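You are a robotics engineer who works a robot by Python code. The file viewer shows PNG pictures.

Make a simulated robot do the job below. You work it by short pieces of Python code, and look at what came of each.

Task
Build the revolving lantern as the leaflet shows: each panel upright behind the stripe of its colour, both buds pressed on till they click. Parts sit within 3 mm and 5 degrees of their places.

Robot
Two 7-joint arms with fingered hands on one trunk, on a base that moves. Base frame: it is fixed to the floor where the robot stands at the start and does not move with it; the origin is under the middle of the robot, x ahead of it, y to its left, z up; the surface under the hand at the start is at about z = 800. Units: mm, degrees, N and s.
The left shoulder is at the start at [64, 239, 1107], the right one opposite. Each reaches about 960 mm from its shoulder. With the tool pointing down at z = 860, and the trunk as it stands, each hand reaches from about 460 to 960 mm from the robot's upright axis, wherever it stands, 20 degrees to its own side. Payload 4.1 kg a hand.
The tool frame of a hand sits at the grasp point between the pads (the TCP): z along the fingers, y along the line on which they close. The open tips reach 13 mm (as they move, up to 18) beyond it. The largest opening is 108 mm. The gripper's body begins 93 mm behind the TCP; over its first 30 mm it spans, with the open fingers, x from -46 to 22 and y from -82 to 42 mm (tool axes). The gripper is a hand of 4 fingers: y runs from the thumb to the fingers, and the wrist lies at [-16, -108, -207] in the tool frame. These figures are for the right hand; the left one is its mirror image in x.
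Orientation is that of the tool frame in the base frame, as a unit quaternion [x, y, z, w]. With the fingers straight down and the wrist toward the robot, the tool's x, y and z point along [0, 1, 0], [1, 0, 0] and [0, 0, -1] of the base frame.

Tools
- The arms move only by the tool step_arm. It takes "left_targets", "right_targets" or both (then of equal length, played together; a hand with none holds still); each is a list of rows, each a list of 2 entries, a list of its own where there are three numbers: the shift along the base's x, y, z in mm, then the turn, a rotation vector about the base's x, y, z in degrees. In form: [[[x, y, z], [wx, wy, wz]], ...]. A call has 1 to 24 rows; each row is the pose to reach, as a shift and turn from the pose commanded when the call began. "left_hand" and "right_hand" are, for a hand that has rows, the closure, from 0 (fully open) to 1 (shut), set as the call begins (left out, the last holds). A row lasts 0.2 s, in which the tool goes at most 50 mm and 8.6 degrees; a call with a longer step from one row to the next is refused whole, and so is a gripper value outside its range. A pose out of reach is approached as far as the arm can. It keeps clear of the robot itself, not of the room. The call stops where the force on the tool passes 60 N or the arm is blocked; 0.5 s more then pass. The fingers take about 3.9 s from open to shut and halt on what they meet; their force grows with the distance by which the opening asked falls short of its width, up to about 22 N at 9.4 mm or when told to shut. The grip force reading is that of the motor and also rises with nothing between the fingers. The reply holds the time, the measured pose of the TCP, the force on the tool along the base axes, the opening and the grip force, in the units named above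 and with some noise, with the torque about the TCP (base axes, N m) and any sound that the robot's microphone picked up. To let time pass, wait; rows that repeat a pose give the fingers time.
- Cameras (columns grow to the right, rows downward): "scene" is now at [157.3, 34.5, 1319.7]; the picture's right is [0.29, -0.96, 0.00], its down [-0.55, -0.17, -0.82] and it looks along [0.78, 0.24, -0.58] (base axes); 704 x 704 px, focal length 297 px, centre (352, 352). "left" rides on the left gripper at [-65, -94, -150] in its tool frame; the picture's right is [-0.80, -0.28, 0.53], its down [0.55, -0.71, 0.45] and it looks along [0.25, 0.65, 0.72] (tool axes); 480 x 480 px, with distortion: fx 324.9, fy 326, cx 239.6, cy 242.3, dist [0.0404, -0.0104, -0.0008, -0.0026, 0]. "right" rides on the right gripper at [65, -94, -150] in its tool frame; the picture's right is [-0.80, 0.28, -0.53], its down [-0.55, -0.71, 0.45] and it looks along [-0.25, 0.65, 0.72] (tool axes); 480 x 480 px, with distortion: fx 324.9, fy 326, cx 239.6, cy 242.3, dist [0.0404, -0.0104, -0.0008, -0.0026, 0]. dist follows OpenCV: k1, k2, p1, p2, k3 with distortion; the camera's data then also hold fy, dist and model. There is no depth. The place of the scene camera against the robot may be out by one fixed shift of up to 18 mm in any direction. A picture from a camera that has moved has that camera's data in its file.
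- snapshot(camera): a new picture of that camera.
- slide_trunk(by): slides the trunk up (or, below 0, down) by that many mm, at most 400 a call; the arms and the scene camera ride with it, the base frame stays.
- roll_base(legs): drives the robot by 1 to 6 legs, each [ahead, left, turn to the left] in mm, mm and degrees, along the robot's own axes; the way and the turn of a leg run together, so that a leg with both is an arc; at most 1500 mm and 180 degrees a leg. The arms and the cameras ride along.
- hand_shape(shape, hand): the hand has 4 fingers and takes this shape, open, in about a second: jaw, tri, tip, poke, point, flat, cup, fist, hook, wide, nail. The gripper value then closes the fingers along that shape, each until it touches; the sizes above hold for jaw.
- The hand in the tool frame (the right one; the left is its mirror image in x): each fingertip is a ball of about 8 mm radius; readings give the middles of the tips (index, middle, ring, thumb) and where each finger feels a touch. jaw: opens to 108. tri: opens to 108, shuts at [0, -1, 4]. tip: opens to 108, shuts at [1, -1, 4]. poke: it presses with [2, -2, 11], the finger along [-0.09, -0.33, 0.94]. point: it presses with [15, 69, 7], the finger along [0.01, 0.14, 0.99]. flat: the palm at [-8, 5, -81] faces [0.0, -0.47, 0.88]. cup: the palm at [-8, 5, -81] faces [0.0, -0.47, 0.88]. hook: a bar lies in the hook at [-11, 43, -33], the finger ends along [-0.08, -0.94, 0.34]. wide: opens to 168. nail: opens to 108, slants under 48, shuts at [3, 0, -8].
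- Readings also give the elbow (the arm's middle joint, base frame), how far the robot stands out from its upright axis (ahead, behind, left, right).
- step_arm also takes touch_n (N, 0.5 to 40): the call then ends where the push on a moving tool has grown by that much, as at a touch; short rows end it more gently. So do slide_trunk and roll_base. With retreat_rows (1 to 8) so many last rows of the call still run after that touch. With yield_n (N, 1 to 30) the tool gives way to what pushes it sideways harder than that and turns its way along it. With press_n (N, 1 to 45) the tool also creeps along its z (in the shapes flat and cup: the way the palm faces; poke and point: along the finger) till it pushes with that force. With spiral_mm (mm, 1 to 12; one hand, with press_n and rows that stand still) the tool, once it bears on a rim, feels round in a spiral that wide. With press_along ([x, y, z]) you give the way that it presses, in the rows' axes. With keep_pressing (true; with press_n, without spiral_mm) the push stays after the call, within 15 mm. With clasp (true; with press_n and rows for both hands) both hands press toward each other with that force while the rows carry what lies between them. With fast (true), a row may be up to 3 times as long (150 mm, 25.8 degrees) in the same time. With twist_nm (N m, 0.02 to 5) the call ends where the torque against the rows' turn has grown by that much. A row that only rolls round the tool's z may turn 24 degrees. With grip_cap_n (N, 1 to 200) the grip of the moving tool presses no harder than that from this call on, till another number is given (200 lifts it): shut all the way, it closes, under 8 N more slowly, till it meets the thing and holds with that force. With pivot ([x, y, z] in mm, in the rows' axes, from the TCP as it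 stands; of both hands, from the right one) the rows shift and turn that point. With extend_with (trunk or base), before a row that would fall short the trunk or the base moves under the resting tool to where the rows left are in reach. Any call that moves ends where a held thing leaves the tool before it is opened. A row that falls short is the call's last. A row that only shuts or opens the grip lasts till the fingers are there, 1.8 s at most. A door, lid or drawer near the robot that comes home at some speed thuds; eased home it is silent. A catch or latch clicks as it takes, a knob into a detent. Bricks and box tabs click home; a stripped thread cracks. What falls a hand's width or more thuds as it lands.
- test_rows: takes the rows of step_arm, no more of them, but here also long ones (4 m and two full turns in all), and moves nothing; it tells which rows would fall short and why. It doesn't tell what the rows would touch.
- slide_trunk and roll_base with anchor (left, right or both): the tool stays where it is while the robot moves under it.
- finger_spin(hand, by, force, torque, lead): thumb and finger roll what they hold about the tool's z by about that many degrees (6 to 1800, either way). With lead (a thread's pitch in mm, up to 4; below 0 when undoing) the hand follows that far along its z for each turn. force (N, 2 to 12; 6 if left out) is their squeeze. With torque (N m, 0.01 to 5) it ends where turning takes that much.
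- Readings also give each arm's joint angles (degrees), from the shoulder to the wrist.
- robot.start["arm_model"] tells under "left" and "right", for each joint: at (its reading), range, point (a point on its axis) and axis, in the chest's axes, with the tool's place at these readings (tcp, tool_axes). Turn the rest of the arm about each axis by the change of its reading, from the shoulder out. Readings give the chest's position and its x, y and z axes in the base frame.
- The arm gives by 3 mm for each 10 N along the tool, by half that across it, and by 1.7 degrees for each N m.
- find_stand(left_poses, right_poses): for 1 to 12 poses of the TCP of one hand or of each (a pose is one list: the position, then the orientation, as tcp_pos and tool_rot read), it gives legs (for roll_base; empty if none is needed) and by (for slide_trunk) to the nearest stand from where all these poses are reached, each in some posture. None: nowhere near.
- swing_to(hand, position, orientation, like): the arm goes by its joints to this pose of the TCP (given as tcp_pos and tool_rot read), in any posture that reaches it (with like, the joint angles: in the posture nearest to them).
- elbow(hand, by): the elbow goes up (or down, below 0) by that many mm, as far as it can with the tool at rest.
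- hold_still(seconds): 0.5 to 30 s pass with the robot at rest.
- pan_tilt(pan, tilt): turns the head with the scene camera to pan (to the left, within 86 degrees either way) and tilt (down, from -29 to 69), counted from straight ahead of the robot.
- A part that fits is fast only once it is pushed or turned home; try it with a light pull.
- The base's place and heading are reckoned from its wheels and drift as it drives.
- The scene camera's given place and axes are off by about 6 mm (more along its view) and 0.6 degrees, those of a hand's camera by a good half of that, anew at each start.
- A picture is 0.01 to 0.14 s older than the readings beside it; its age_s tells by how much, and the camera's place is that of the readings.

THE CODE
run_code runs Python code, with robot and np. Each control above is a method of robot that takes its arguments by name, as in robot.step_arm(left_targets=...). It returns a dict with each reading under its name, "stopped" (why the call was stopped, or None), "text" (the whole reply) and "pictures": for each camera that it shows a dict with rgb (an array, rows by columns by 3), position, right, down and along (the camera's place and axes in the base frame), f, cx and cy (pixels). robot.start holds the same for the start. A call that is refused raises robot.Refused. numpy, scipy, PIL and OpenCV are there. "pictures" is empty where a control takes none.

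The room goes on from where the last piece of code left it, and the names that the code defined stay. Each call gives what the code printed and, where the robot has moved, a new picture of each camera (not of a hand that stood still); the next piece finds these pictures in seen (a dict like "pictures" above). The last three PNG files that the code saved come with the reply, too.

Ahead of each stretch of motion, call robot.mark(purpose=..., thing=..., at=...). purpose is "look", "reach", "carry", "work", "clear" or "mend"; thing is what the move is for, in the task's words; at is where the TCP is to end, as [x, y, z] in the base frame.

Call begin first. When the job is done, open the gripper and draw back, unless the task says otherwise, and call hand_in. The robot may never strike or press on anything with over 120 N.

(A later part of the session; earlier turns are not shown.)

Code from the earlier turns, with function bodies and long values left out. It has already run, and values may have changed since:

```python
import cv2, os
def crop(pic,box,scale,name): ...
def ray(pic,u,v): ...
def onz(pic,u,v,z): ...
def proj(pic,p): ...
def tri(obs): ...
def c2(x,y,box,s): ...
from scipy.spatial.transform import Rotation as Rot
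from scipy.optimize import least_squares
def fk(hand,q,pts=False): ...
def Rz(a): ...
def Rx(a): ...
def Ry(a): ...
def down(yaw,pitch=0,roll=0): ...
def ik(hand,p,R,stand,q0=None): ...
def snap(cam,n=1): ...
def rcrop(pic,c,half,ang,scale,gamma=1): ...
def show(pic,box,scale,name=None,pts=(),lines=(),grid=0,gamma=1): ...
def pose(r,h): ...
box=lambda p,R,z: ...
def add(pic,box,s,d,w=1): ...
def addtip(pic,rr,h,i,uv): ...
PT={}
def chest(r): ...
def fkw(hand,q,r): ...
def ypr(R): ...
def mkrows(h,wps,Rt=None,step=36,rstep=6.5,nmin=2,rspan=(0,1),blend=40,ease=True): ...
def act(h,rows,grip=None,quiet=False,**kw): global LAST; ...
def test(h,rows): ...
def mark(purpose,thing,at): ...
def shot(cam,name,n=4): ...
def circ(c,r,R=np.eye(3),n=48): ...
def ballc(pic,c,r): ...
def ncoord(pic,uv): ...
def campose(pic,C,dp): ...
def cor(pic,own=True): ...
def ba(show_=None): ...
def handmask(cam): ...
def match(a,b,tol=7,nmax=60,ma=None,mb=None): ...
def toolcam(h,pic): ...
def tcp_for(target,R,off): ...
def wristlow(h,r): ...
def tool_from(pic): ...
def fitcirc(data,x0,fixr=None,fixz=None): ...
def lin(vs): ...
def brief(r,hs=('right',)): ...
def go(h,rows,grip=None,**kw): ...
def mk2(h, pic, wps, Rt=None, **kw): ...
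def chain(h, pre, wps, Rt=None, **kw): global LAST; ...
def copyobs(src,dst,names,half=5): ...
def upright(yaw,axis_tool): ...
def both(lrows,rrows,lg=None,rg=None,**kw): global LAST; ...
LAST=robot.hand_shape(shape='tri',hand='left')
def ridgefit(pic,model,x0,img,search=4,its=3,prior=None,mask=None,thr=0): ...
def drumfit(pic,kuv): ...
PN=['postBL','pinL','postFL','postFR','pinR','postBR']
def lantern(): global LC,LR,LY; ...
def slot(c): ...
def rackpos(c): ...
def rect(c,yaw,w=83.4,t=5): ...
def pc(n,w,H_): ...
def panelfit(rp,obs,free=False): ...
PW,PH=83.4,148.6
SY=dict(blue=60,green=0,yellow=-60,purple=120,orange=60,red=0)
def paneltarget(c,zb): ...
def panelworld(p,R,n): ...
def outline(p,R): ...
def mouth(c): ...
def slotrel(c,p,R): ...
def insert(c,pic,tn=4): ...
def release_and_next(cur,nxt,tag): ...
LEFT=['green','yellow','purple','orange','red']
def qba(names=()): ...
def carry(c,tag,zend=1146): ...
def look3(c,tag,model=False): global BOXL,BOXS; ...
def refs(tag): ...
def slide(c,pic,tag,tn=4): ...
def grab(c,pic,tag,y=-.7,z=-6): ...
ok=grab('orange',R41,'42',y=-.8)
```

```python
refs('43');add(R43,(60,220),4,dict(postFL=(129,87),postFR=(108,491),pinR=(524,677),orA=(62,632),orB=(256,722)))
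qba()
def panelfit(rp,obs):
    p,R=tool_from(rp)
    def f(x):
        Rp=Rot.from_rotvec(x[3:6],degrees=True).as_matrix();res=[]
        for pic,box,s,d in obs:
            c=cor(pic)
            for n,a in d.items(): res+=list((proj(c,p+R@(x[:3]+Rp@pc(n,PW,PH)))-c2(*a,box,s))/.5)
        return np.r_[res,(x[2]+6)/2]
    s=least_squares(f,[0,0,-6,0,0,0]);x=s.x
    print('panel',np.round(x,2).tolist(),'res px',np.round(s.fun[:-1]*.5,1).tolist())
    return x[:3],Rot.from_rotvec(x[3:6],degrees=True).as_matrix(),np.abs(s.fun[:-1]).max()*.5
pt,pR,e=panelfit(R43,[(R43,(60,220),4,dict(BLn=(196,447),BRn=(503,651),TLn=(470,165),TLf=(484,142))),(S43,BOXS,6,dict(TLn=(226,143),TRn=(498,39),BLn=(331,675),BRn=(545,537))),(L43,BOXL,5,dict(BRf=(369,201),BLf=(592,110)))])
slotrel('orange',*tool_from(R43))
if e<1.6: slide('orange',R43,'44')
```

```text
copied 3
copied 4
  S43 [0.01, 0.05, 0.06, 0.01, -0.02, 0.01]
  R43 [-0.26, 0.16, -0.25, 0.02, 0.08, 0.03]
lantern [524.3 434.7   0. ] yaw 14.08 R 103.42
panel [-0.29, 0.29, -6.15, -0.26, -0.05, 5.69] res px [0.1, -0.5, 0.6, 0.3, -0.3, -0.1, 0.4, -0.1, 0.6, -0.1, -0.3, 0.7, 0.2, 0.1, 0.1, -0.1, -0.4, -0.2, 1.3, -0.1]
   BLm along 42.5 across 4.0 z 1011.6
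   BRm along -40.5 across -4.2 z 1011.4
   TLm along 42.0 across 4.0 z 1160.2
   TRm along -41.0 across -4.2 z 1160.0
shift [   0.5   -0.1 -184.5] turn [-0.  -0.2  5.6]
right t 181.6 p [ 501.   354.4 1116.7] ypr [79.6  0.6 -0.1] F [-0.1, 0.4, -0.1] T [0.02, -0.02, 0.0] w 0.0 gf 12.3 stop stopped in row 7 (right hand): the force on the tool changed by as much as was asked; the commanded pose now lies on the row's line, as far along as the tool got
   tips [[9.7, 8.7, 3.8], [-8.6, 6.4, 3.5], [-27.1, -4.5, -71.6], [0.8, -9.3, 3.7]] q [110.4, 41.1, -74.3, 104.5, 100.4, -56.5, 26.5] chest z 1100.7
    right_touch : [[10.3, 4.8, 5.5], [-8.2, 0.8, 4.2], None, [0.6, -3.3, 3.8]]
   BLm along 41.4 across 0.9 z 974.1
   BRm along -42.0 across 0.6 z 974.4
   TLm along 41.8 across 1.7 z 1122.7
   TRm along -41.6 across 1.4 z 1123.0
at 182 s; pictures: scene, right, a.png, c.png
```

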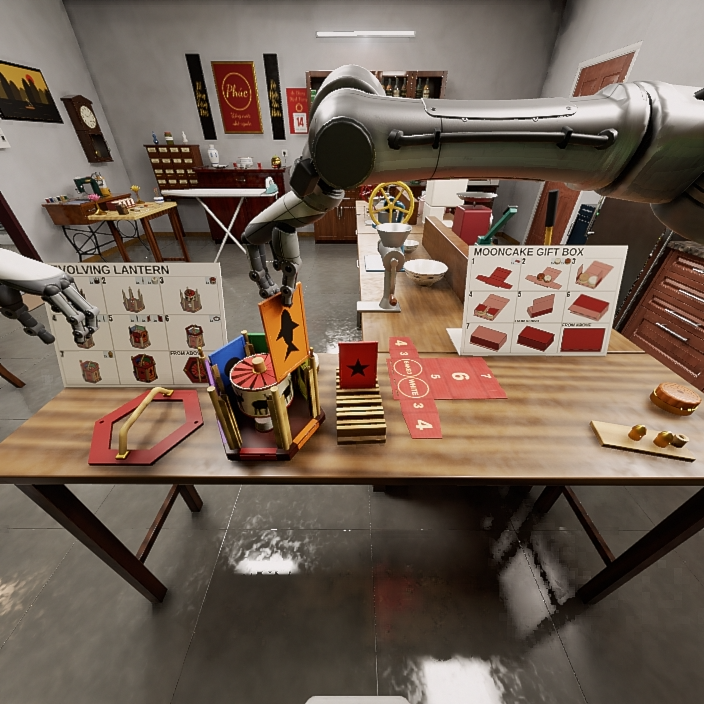

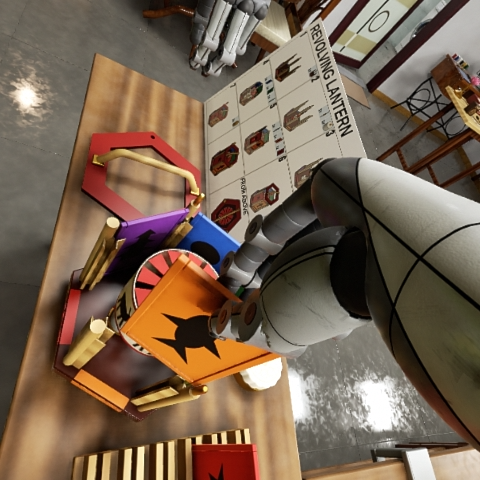

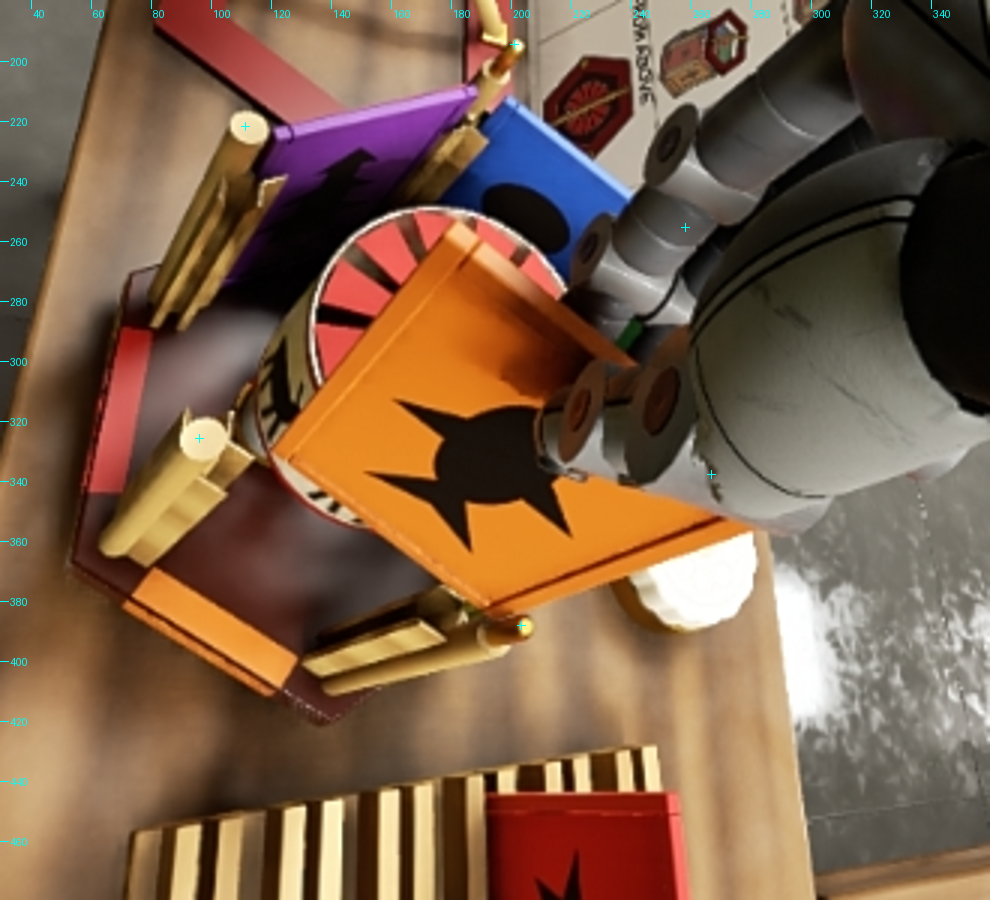

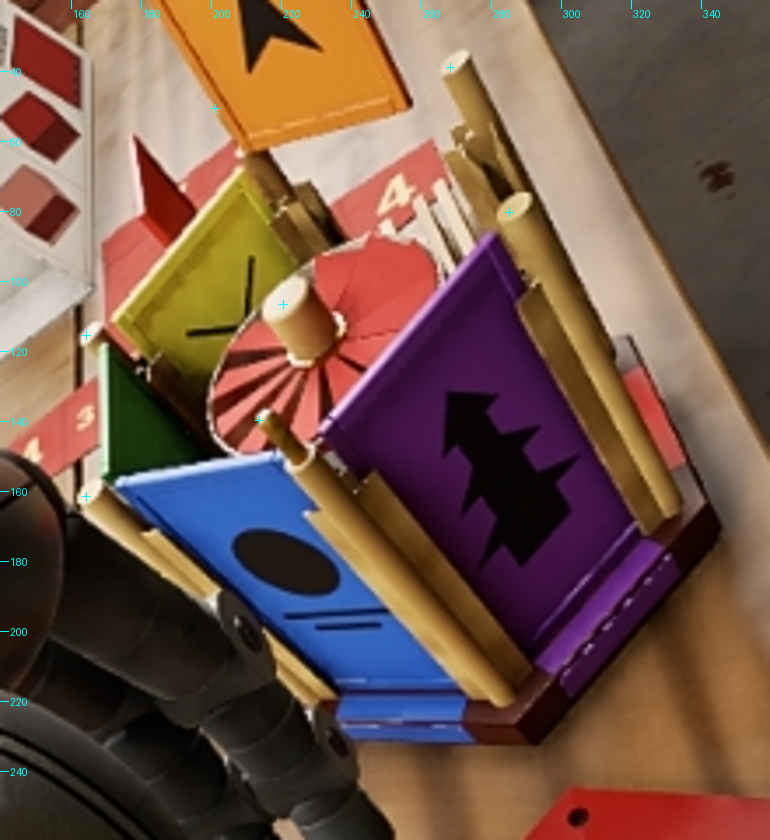

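```python
refs('44');add(R44,(30,180),3,dict(postFL=(248,128),postFR=(204,439),pinR=(525,627),pinL=(516,45),orA=(151,567),orB=(298,656)))
qba()
show(cor(R44),(100,240,240,420),6,'a.png',grid=20)
show(cor(S44),(245,270,330,390),8,'b.png',grid=20)
show(cor(L44),(170,10,290,100),8,'c.png',grid=20)
```

```text
copied 3
copied 3
  S44 [0.01, 0.04, 0.03, 0.0, -0.01, 0.01]
  R44 [-0.4, -0.01, -0.21, 0.0, 0.05, 0.01]
lantern [524.3 434.8   0. ] yaw 14.10 R 103.43
at 182 s; pictures: a.png, b.png, c.png
```

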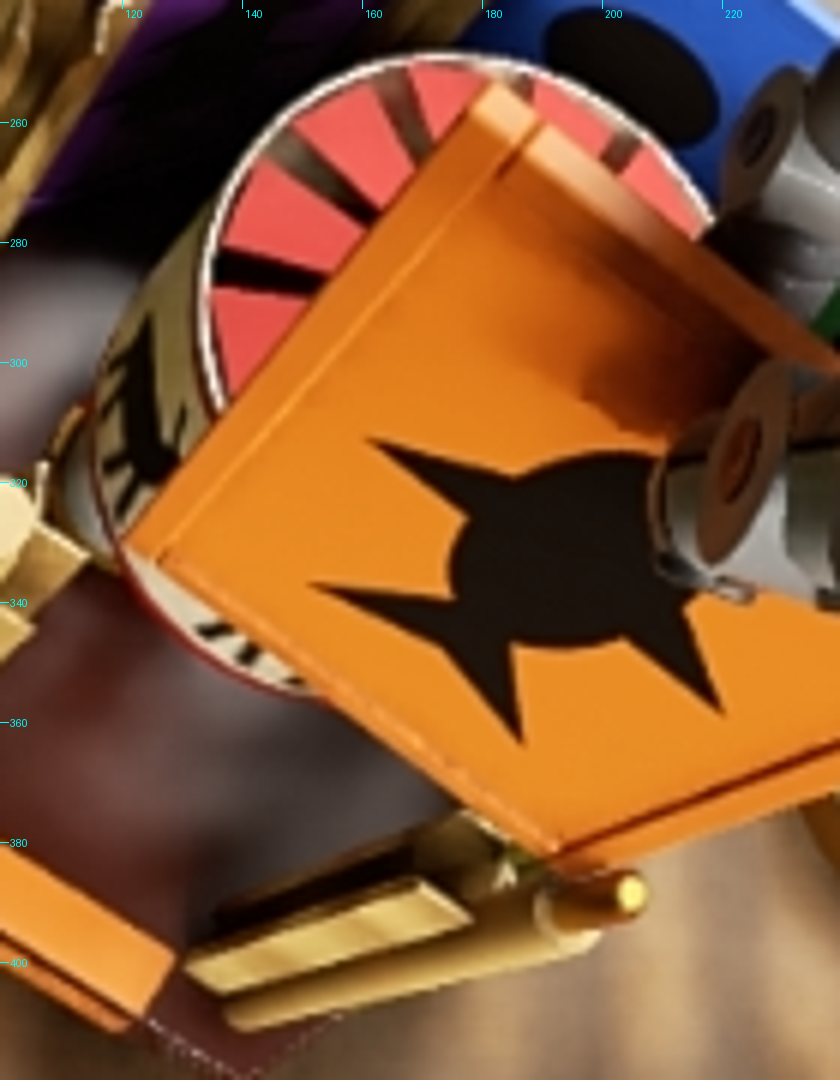

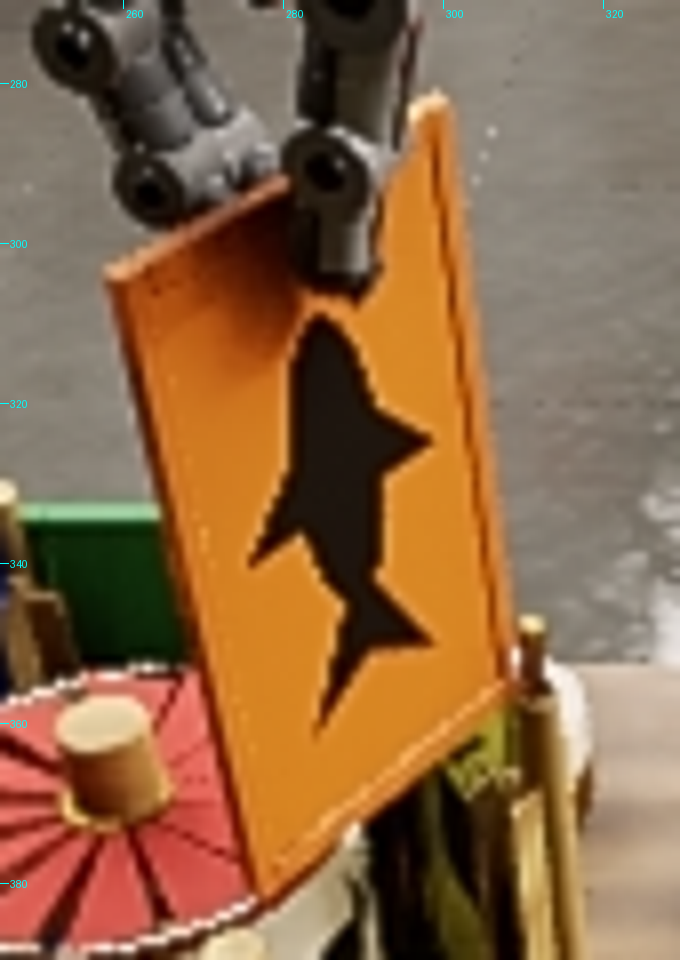

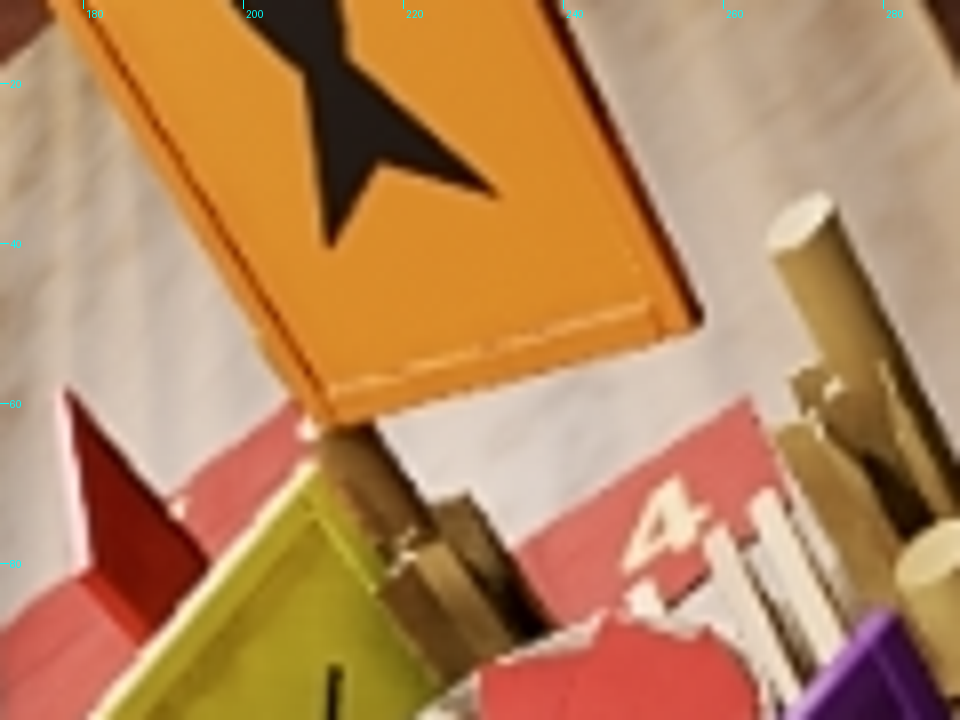

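```python
pt,pR,e=panelfit(R44,[(R44,(100,240),6,dict(BLn=(122,543),TLn=(472,109),TLf=(495,79))),(S44,(245,270),8,dict(TLn=(122,282),TRn=(450,96),BLn=(262,903),BRn=(520,694))),(L44,(170,10),8,dict(BRf=(323,431),BLf=(694,329)))])
slotrel('orange',*tool_from(R44))
print(LAST['text'])
a=cv2.cvtColor(L44['rgb'],cv2.COLOR_RGB2GRAY).astype(np.float32);b=cv2.cvtColor(L41['rgb'],cv2.COLOR_RGB2GRAY).astype(np.float32)
def shifts(A,B,pts,half=9):
    g=lambda p:cv2.cvtColor(p['rgb'],cv2.COLOR_RGB2GRAY);a=np.float32(list(pts.values())).reshape(-1,1,2)
    b,st,er=cv2.calcOpticalFlowPyrLK(g(A),g(B),a,None,winSize=(2*half+1,)*2,maxLevel=1)
    print({k:np.round(v,2).tolist() for k,v in zip(pts,(b-a).reshape(-1,2).astype(float))})
LP=dict(knob=(224,109),postFL=(286,80),postFR=(270,39),basecorner=(292,230),hole=(305,254),hole2=(357,423))
shifts(L26,L44,LP)
```

```text
panel [0.25, -0.53, -8.2, -1.65, -3.01, 9.43] res px [-0.1, -0.0, -0.4, 0.2, 0.4, -0.2, 0.2, -0.4, -0.4, 0.9, 0.2, -0.5, 0.0, -0.2, -0.1, -0.2, 0.3, 0.2]
   BLm along 34.2 across 5.8 z 974.5
   BRm along -48.9 across 0.2 z 978.7
   TLm along 42.0 across 2.8 z 1122.8
   TRm along -41.1 across -2.8 z 1127.1
time_s: 181.6
left_tcp_pos: [426.1, 736.2, 1034.6]
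left_tool_rot: [0.976, 0.216, 0.002, 0.001]
left_contact_force: [-0.1, 0.0, 1.2]
left_ft_torque: [-0.01, 0.02, 0.01]
left_gripper_width: 35.5
left_finger_force: 0.0
left_shape: tri
left_fingertips: [[-8.6, 25.9, 4.1], [9.6, 25.9, 4.2], [26.6, -7.3, -60.0], [1.3, -26.8, 3.2]]
left_joint angles: [53.4, 77.0, -18.1, 77.8, 116.1, -103.5, -57.0]
left_elbow: [91.6, 721.9, 1116.0]
right_tcp_pos: [501.0, 354.4, 1116.7]
right_tool_rot: [0.091, 0.996, -0.005, 0.0]
right_contact_force: [-0.1, 0.4, -0.1]
right_ft_torque: [0.02, -0.02, 0.0]
right_gripper_width: 0.0
right_finger_force: 12.3
right_shape: tri
right_fingertips: [[9.7, 8.7, 3.8], [-8.6, 6.4, 3.5], [-27.1, -4.5, -71.6], [0.8, -9.3, 3.7]]
right_touch: [[10.3, 4.8, 5.5], [-8.2, 0.8, 4.2], -, [0.6, -3.3, 3.8]]
right_joint angles: [110.4, 41.1, -74.3, 104.5, 100.4, -56.5, 26.5]
right_elbow: [468.5, -95.9, 1293.7]
right joints allow a turn about the tool's z of: [130.0, -100.0]
trunk travel left (down, up): [-608.0, 332.0]
robot x, y, heading: [-20.6, 99.2, 14.3]
stands out: [646.0, 289.0, 675.0, 366.0]
chest position: [-17.8, 101.4, 1100.7]
chest axes: [[0.9689, 0.2473, -0.0046], [-0.2473, 0.9689, -0.002], [0.004, 0.0031, 1.0]]
head pan, tilt: [0.1, 34.9]
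stopped in row 7 (right hand): the force on the tool changed by as much as was asked; the commanded pose now lies on the row's line, as far along as the tool got
{'knob': [0.82, -0.28], 'postFL': [0.3, -0.34], 'postFR': [0.41, -0.25], 'basecorner': [0.18, -0.29], 'hole': [39.34, -20.3], 'hole2': [0.34, -0.09]}
at 182 s; pictures: none, as the robot has not moved
```

```python
s=slot('orange');mark("mend","orange panel",(s[0],s[1],1125))
tg,Rt=paneltarget('orange',985);p,R=tool_from(R44)
r=go('right',mk2('right',R44,[p+[0,0,5],tg],Rt,step=3,rstep=2,blend=3,rspan=(0.3,1)))
look3('orange','45',model=True)
```

```text
right t 183.3 p [ 500.7  354.1 1125.9] ypr [83.6  1.   3.2] F [-0.2, 0.0, -0.1] T [0.04, -0.01, 0.0] w 0.0 gf 12.0 stop None
   tips [[9.7, 8.7, 3.8], [-7.7, 5.3, 3.1], [-27.1, -4.5, -71.6], [0.8, -9.3, 3.7]] q [109.0, 40.2, -71.0, 100.0, 107.0, -59.2, 18.5] chest z 1100.8
    right_touch : [[10.5, 3.2, 4.6], [-7.2, 1.8, 4.3], None, [-0.1, -2.8, 4.0]]
   BLm along 42.2 across 3.1 z 986.2
   BRm along -41.2 across 3.2 z 986.2
   TLm along 42.1 across 1.9 z 1134.8
   TRm along -41.3 across 2.0 z 1134.8
at 183 s; pictures: scene, right, a.png, b.png, c.png
```

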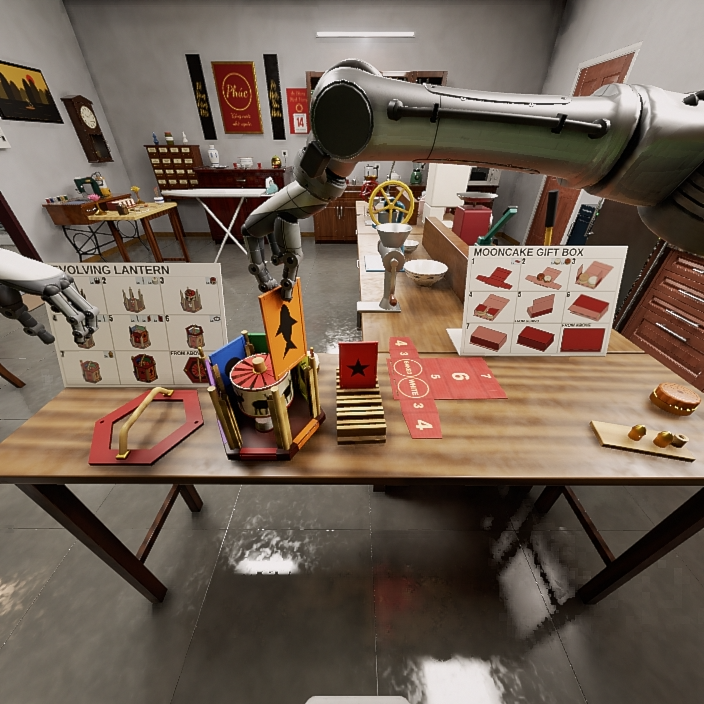

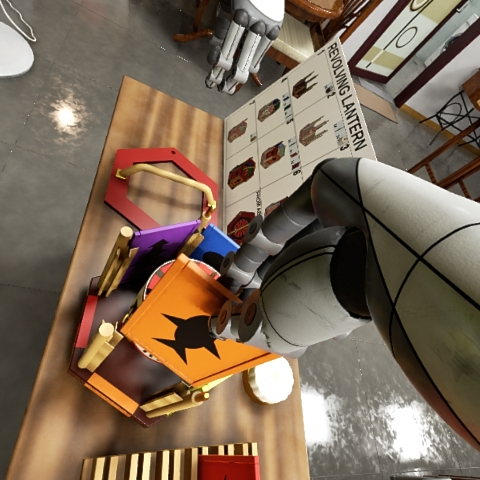

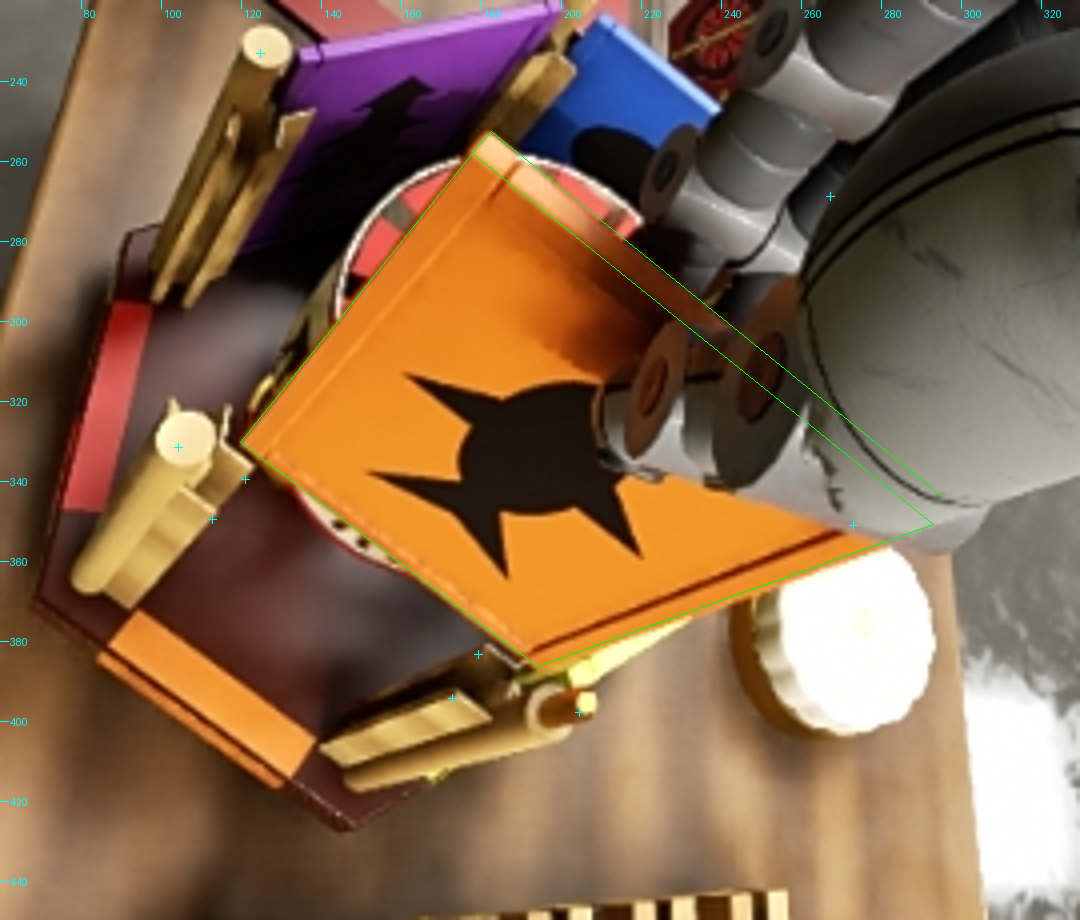

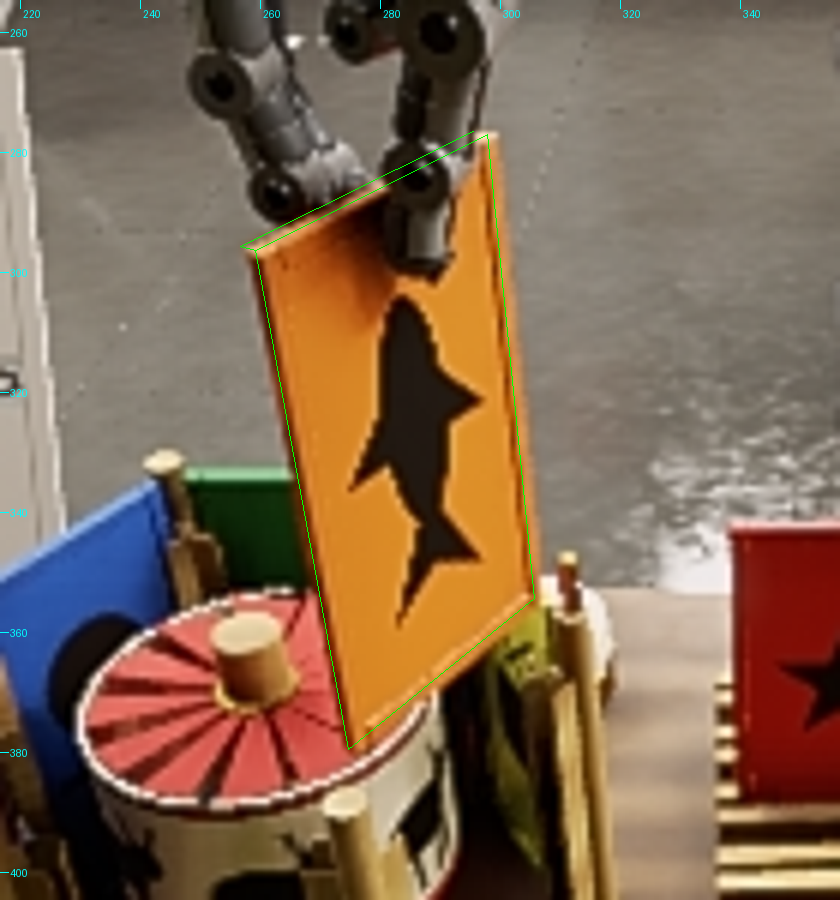

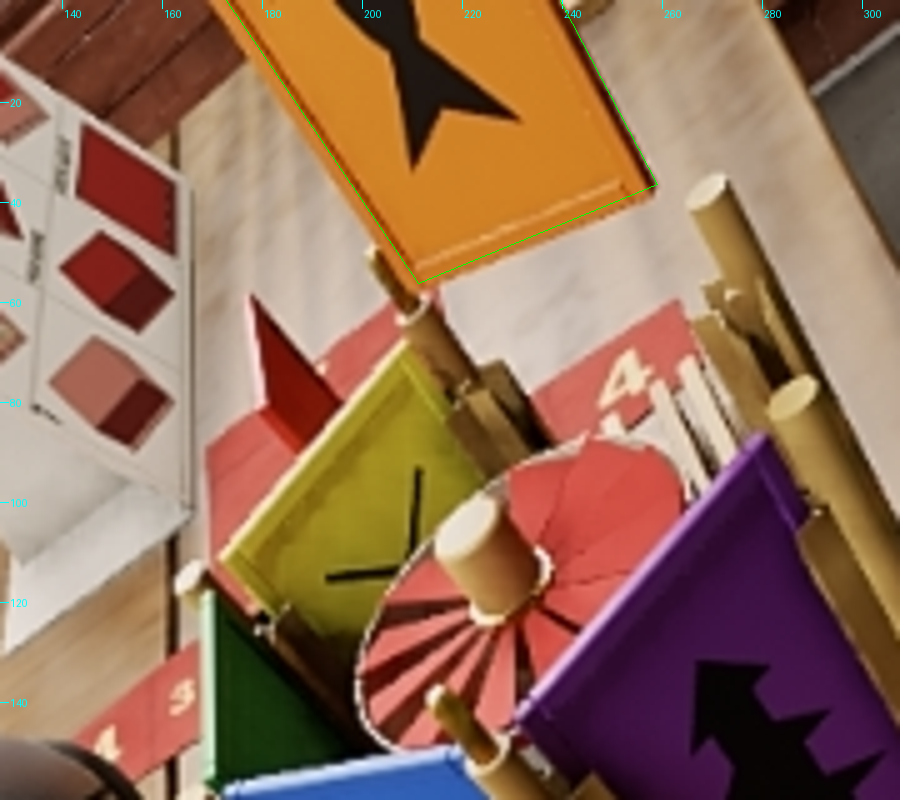

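```python
refs('45');add(R45,(60,220),4,dict(postFL=(267,46),postFR=(185,438),pinR=(586,703),orA=(137,611),orB=(317,741)))
qba()
pt,pR,e=panelfit(R45,[(R45,(60,220),4,dict(BLn=(241,445),BRn=(530,668),TLn=(474,154),TLf=(490,133))),(S45,BOXS,6,dict(TLn=(259,254),TRn=(497,133),BLn=(353,752),BRn=(541,600))),(L45,BOXL,5,dict(BRf=(414,291),BLf=(649,194)))])
slotrel('orange',*tool_from(R45))
mark("carry","orange panel",(s[0],s[1],968))
tg,Rt=paneltarget('orange',962);p,R=tool_from(R45)
r=go('right',mk2('right',R45,[tg+[0,0,20],tg],Rt,step=4,rstep=2,blend=2,rspan=(0,.3)),touch_n=3)
look3('orange','46',model=True)
```

```text
copied 3
copied 3
  S45 [0.01, 0.04, 0.06, 0.01, -0.03, 0.01]
  R45 [-0.1, -0.68, -0.48, -0.18, 0.06, 0.0]
lantern [524.3 434.8   0. ] yaw 14.09 R 103.41
panel [0.47, -1.59, -9.09, -1.71, -2.93, 9.96] res px [-0.4, -0.7, 1.4, 0.5, -0.3, -0.0, 0.4, -0.2, 0.6, -0.1, -0.1, 0.7, 0.4, 0.3, 0.2, 0.4, 0.3, -0.1, 0.8, -0.0]
   BLm along 42.3 across 0.8 z 986.4
   BRm along -41.1 across 0.2 z 986.3
   TLm along 42.0 across -0.0 z 1135.0
   TRm along -41.4 across -0.7 z 1134.9
right t 185.4 p [ 501.8  354.6 1101.3] ypr [84.2  1.8  3. ] F [0.3, -0.5, 0.0] T [0.01, 0.0, 0.02] w 0.0 gf 11.6 stop None
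   tips [[9.7, 8.7, 3.8], [-8.5, 6.5, 2.7], [-27.1, -4.5, -71.6], [0.8, -9.3, 3.7]] q [107.3, 39.8, -72.0, 101.5, 105.0, -58.0, 19.0] chest z 1100.8
    right_touch : [[9.4, 3.9, 3.9], [-8.5, 1.4, 3.4], None, [-0.2, -2.8, 4.1]]
   BLm along 40.4 across -0.7 z 962.1
   BRm along -43.0 across -0.6 z 962.3
   TLm along 40.7 across -0.2 z 1110.7
   TRm along -42.7 across -0.1 z 1110.8
at 185 s; pictures: scene, right, a.png, b.png, c.png
```

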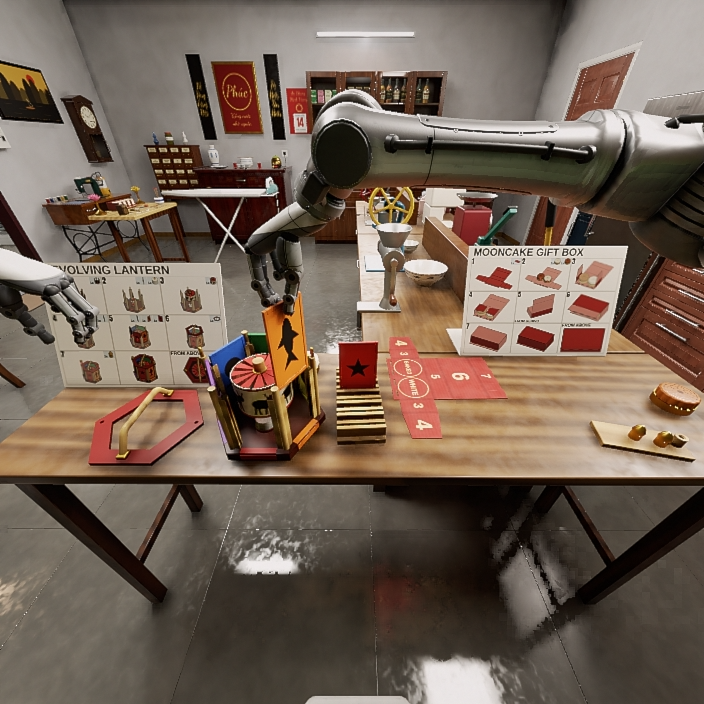

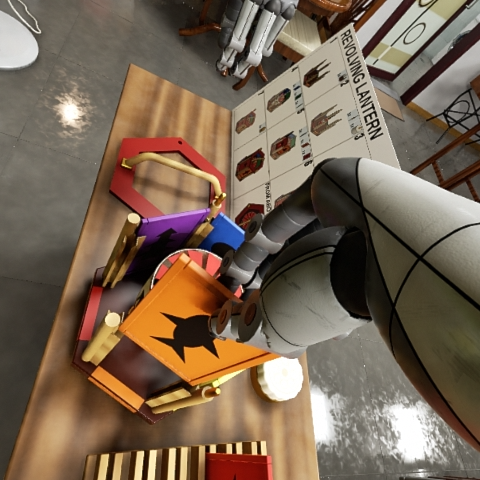

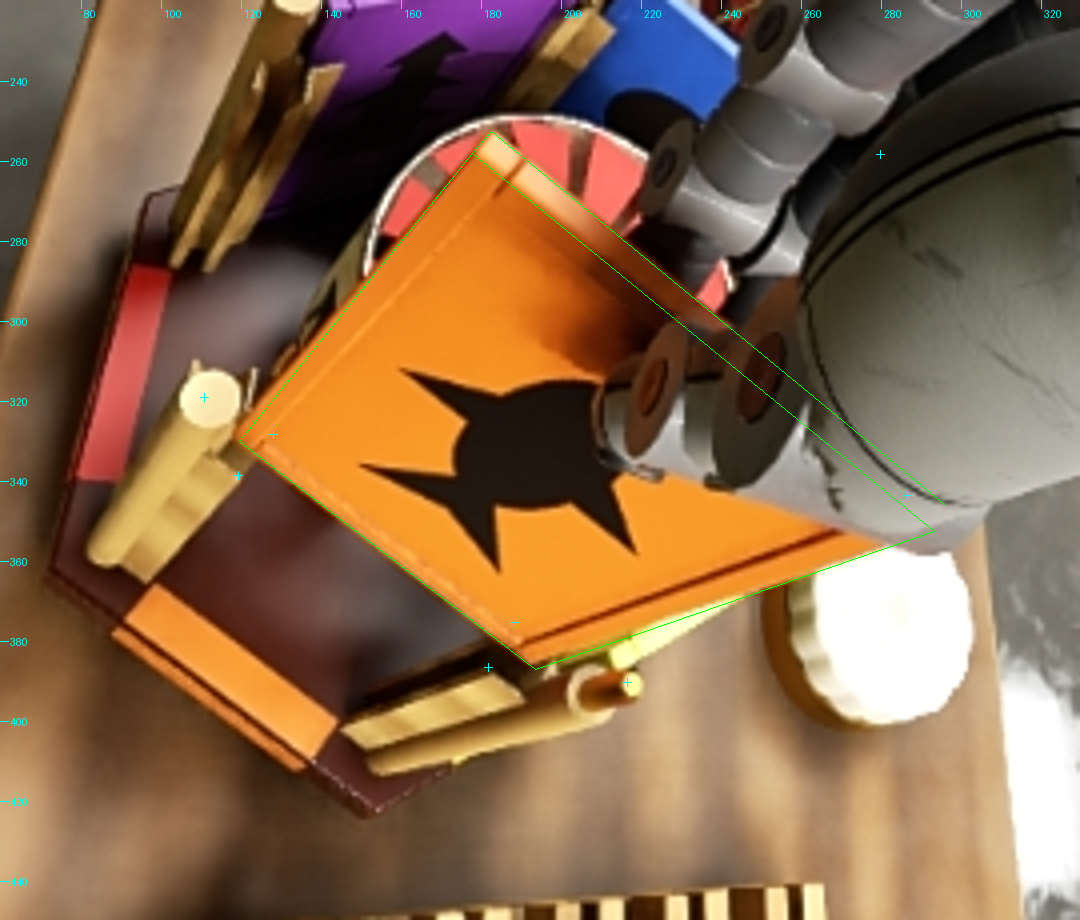

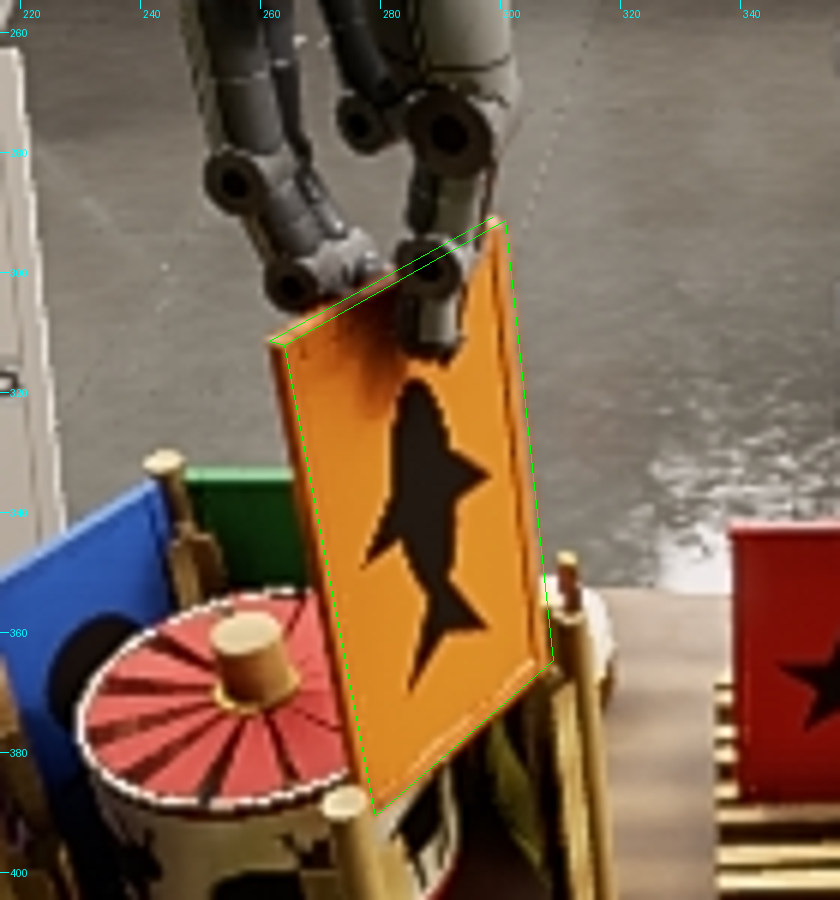

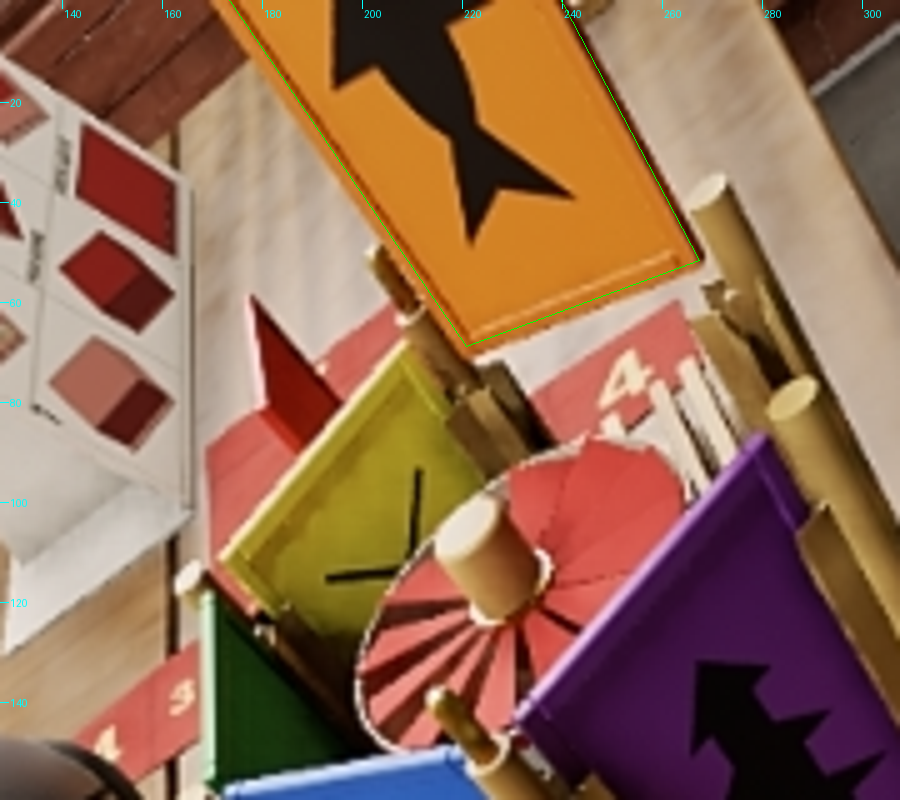

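```python
refs('46');add(R46,(60,220),4,dict(postFR=(211,398),pinR=(631,685),orA=(158,584),orB=(338,721),redA=(169,268)))
qba()
pt,pR,e=panelfit(R46,[(R46,(60,220),4,dict(BLn=(234,436),BRn=(524,661),TLn=(473,153),TLf=(490,132))),(S46,BOXS,6,dict(TLn=(283,347),TRn=(507,222),BLn=(373,815),BRn=(549,661))),(L46,BOXL,5,dict(BRf=(470,357),BLf=(699,266)))])
if e<1.8:
    r=insert('orange',R46)
    shot('right','R47');shot('left','L47');shot('scene','S47')
    show(cor(R47),(30,130,360,480),3,'a.png',grid=20,pts=[PT[n] for n in PN])
    show(cor(S47),(190,310,350,470),5,'b.png',grid=20)
```

```text
copied 3
copied 3
  S46 [0.0, 0.04, 0.07, 0.01, -0.03, 0.01]
  R46 [-0.35, -0.04, -0.03, -0.01, 0.09, 0.05]
lantern [524.3 434.9   0. ] yaw 14.09 R 103.41
panel [0.73, -2.3, -9.8, -2.04, -2.16, 9.77] res px [-0.4, -0.3, 1.2, 0.6, -0.2, 0.1, 0.3, -0.2, 0.4, -0.4, -0.0, 0.2, -0.6, 1.0, -0.1, 1.0, -0.4, -0.0, 0.5, 0.0]
   BLm along 43.5 across -1.2 z 963.4
   BRm along -39.9 across -0.8 z 962.2
   TLm along 41.5 across -1.3 z 1111.9
   TRm along -41.9 across -0.9 z 1110.8
trim [2.  0.5] depth 135.79176990617339
right t 192.5 p [504.  354.5 966.7] ypr [84.2  1.8  3. ] F [0.0, -1.0, 0.1] T [-0.01, -0.03, 0.03] w 0.0 gf 11.9 stop stopped in row 21 (right hand): the force on the tool changed by as much as was asked; the commanded pose now lies on the row's line, as far along as the tool got
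   tips [[9.7, 8.7, 3.8], [-9.5, 5.9, 3.8], [-27.1, -4.5, -71.6], [0.8, -9.3, 3.7]] q [97.9, 37.8, -81.4, 108.2, 88.9, -47.3, 25.7] chest z 1099.7
    right_touch : [[10.9, 3.8, 4.6], [-8.2, 0.9, 3.5], None, [0.3, -2.2, 4.0]]
   BLm along 40.9 across -0.3 z 828.5
   BRm along -42.5 across 0.0 z 827.5
   TLm along 39.1 across -0.3 z 977.1
   TRm along -44.3 across 0.1 z 976.1
at 192 s; pictures: scene, right, a.png, b.png
```

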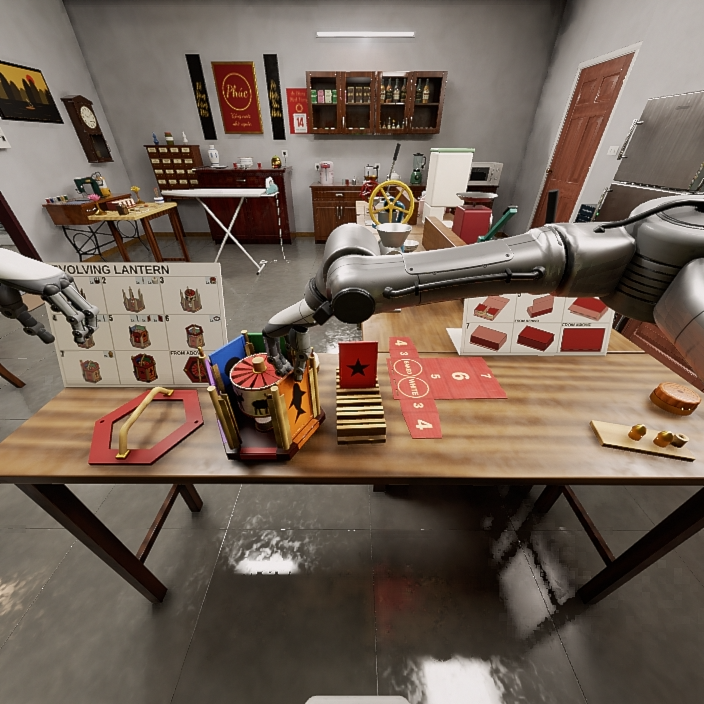

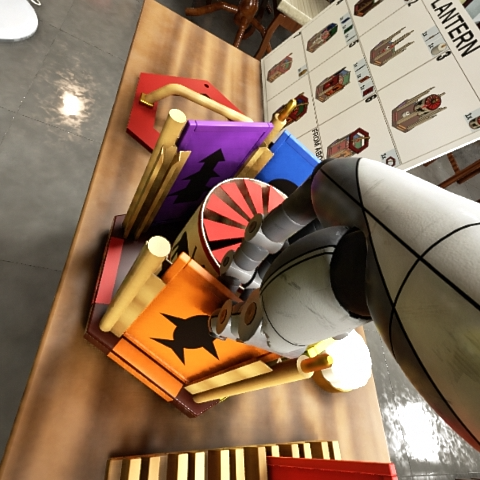

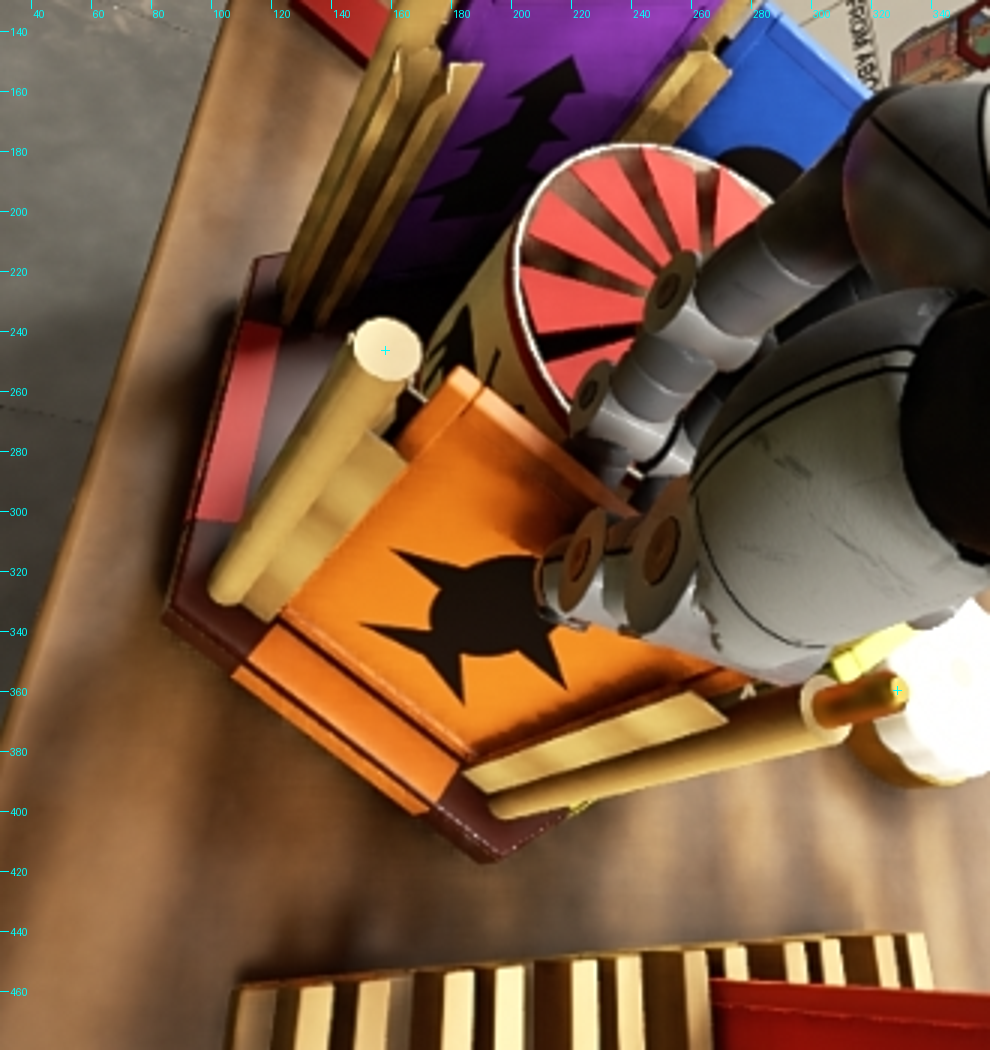

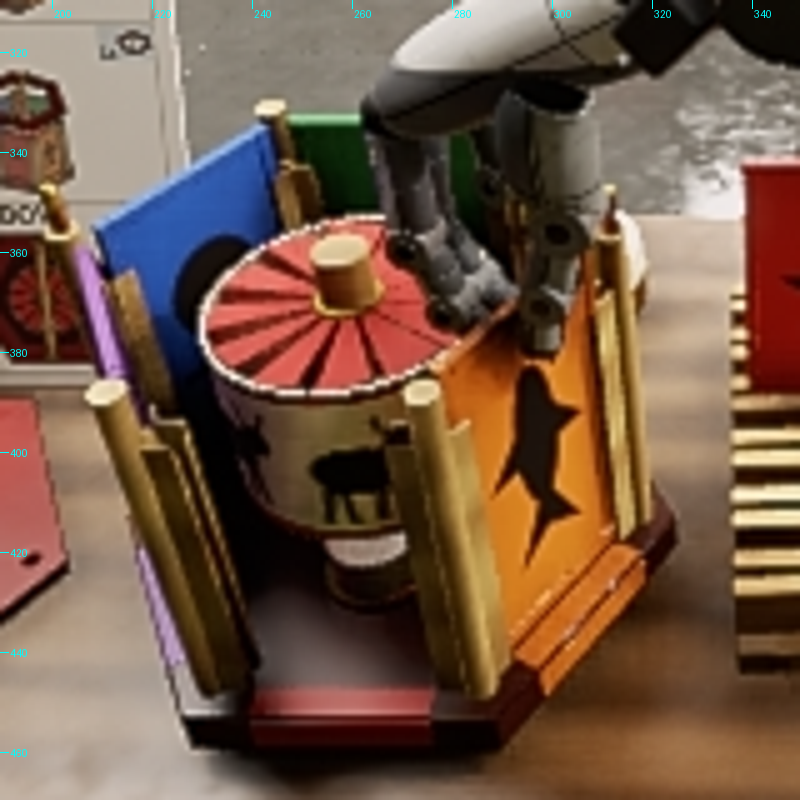

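```python
add(R47,(30,130),3,dict(postFR=(388,349),pinR=(899,690),orA=(276,623),orB=(461,766),redA=(282,324)))
release_and_next('orange','red','48')
```

```text
right t 194.0 p [504.2 354.6 966.5] ypr [84.2  1.8  3. ] F [-0.4, -0.6, 0.1] T [0.0, 0.01, -0.01] w 15.5 gf 0.0 stop None
   tips [[8.9, 15.5, 4.8], [-8.1, 14.9, 4.0], [-26.7, -7.5, -61.3], [0.5, -16.1, 2.8]] q [97.9, 37.8, -81.4, 108.2, 88.9, -47.2, 25.7] chest z 1099.8
    left_mean force : [0.0, -0.02, 0.14]
    right_mean force : [-0.32, -0.07, 0.26]
right t 197.3 p [638.4 267.3 983.8] ypr [16.6 -0.2 -0.3] F [0.2, 0.6, 0.0] T [-0.02, 0.01, 0.02] w 15.2 gf 0.1 stop None
   tips [[8.9, 15.5, 4.8], [-8.1, 14.9, 4.0], [-26.7, -7.1, -60.1], [0.5, -16.1, 2.8]] q [103.8, 42.5, -93.2, 107.8, 65.4, -69.4, 92.9] chest z 1100.7
at 197 s; pictures: scene, right, a.png, c.png
```

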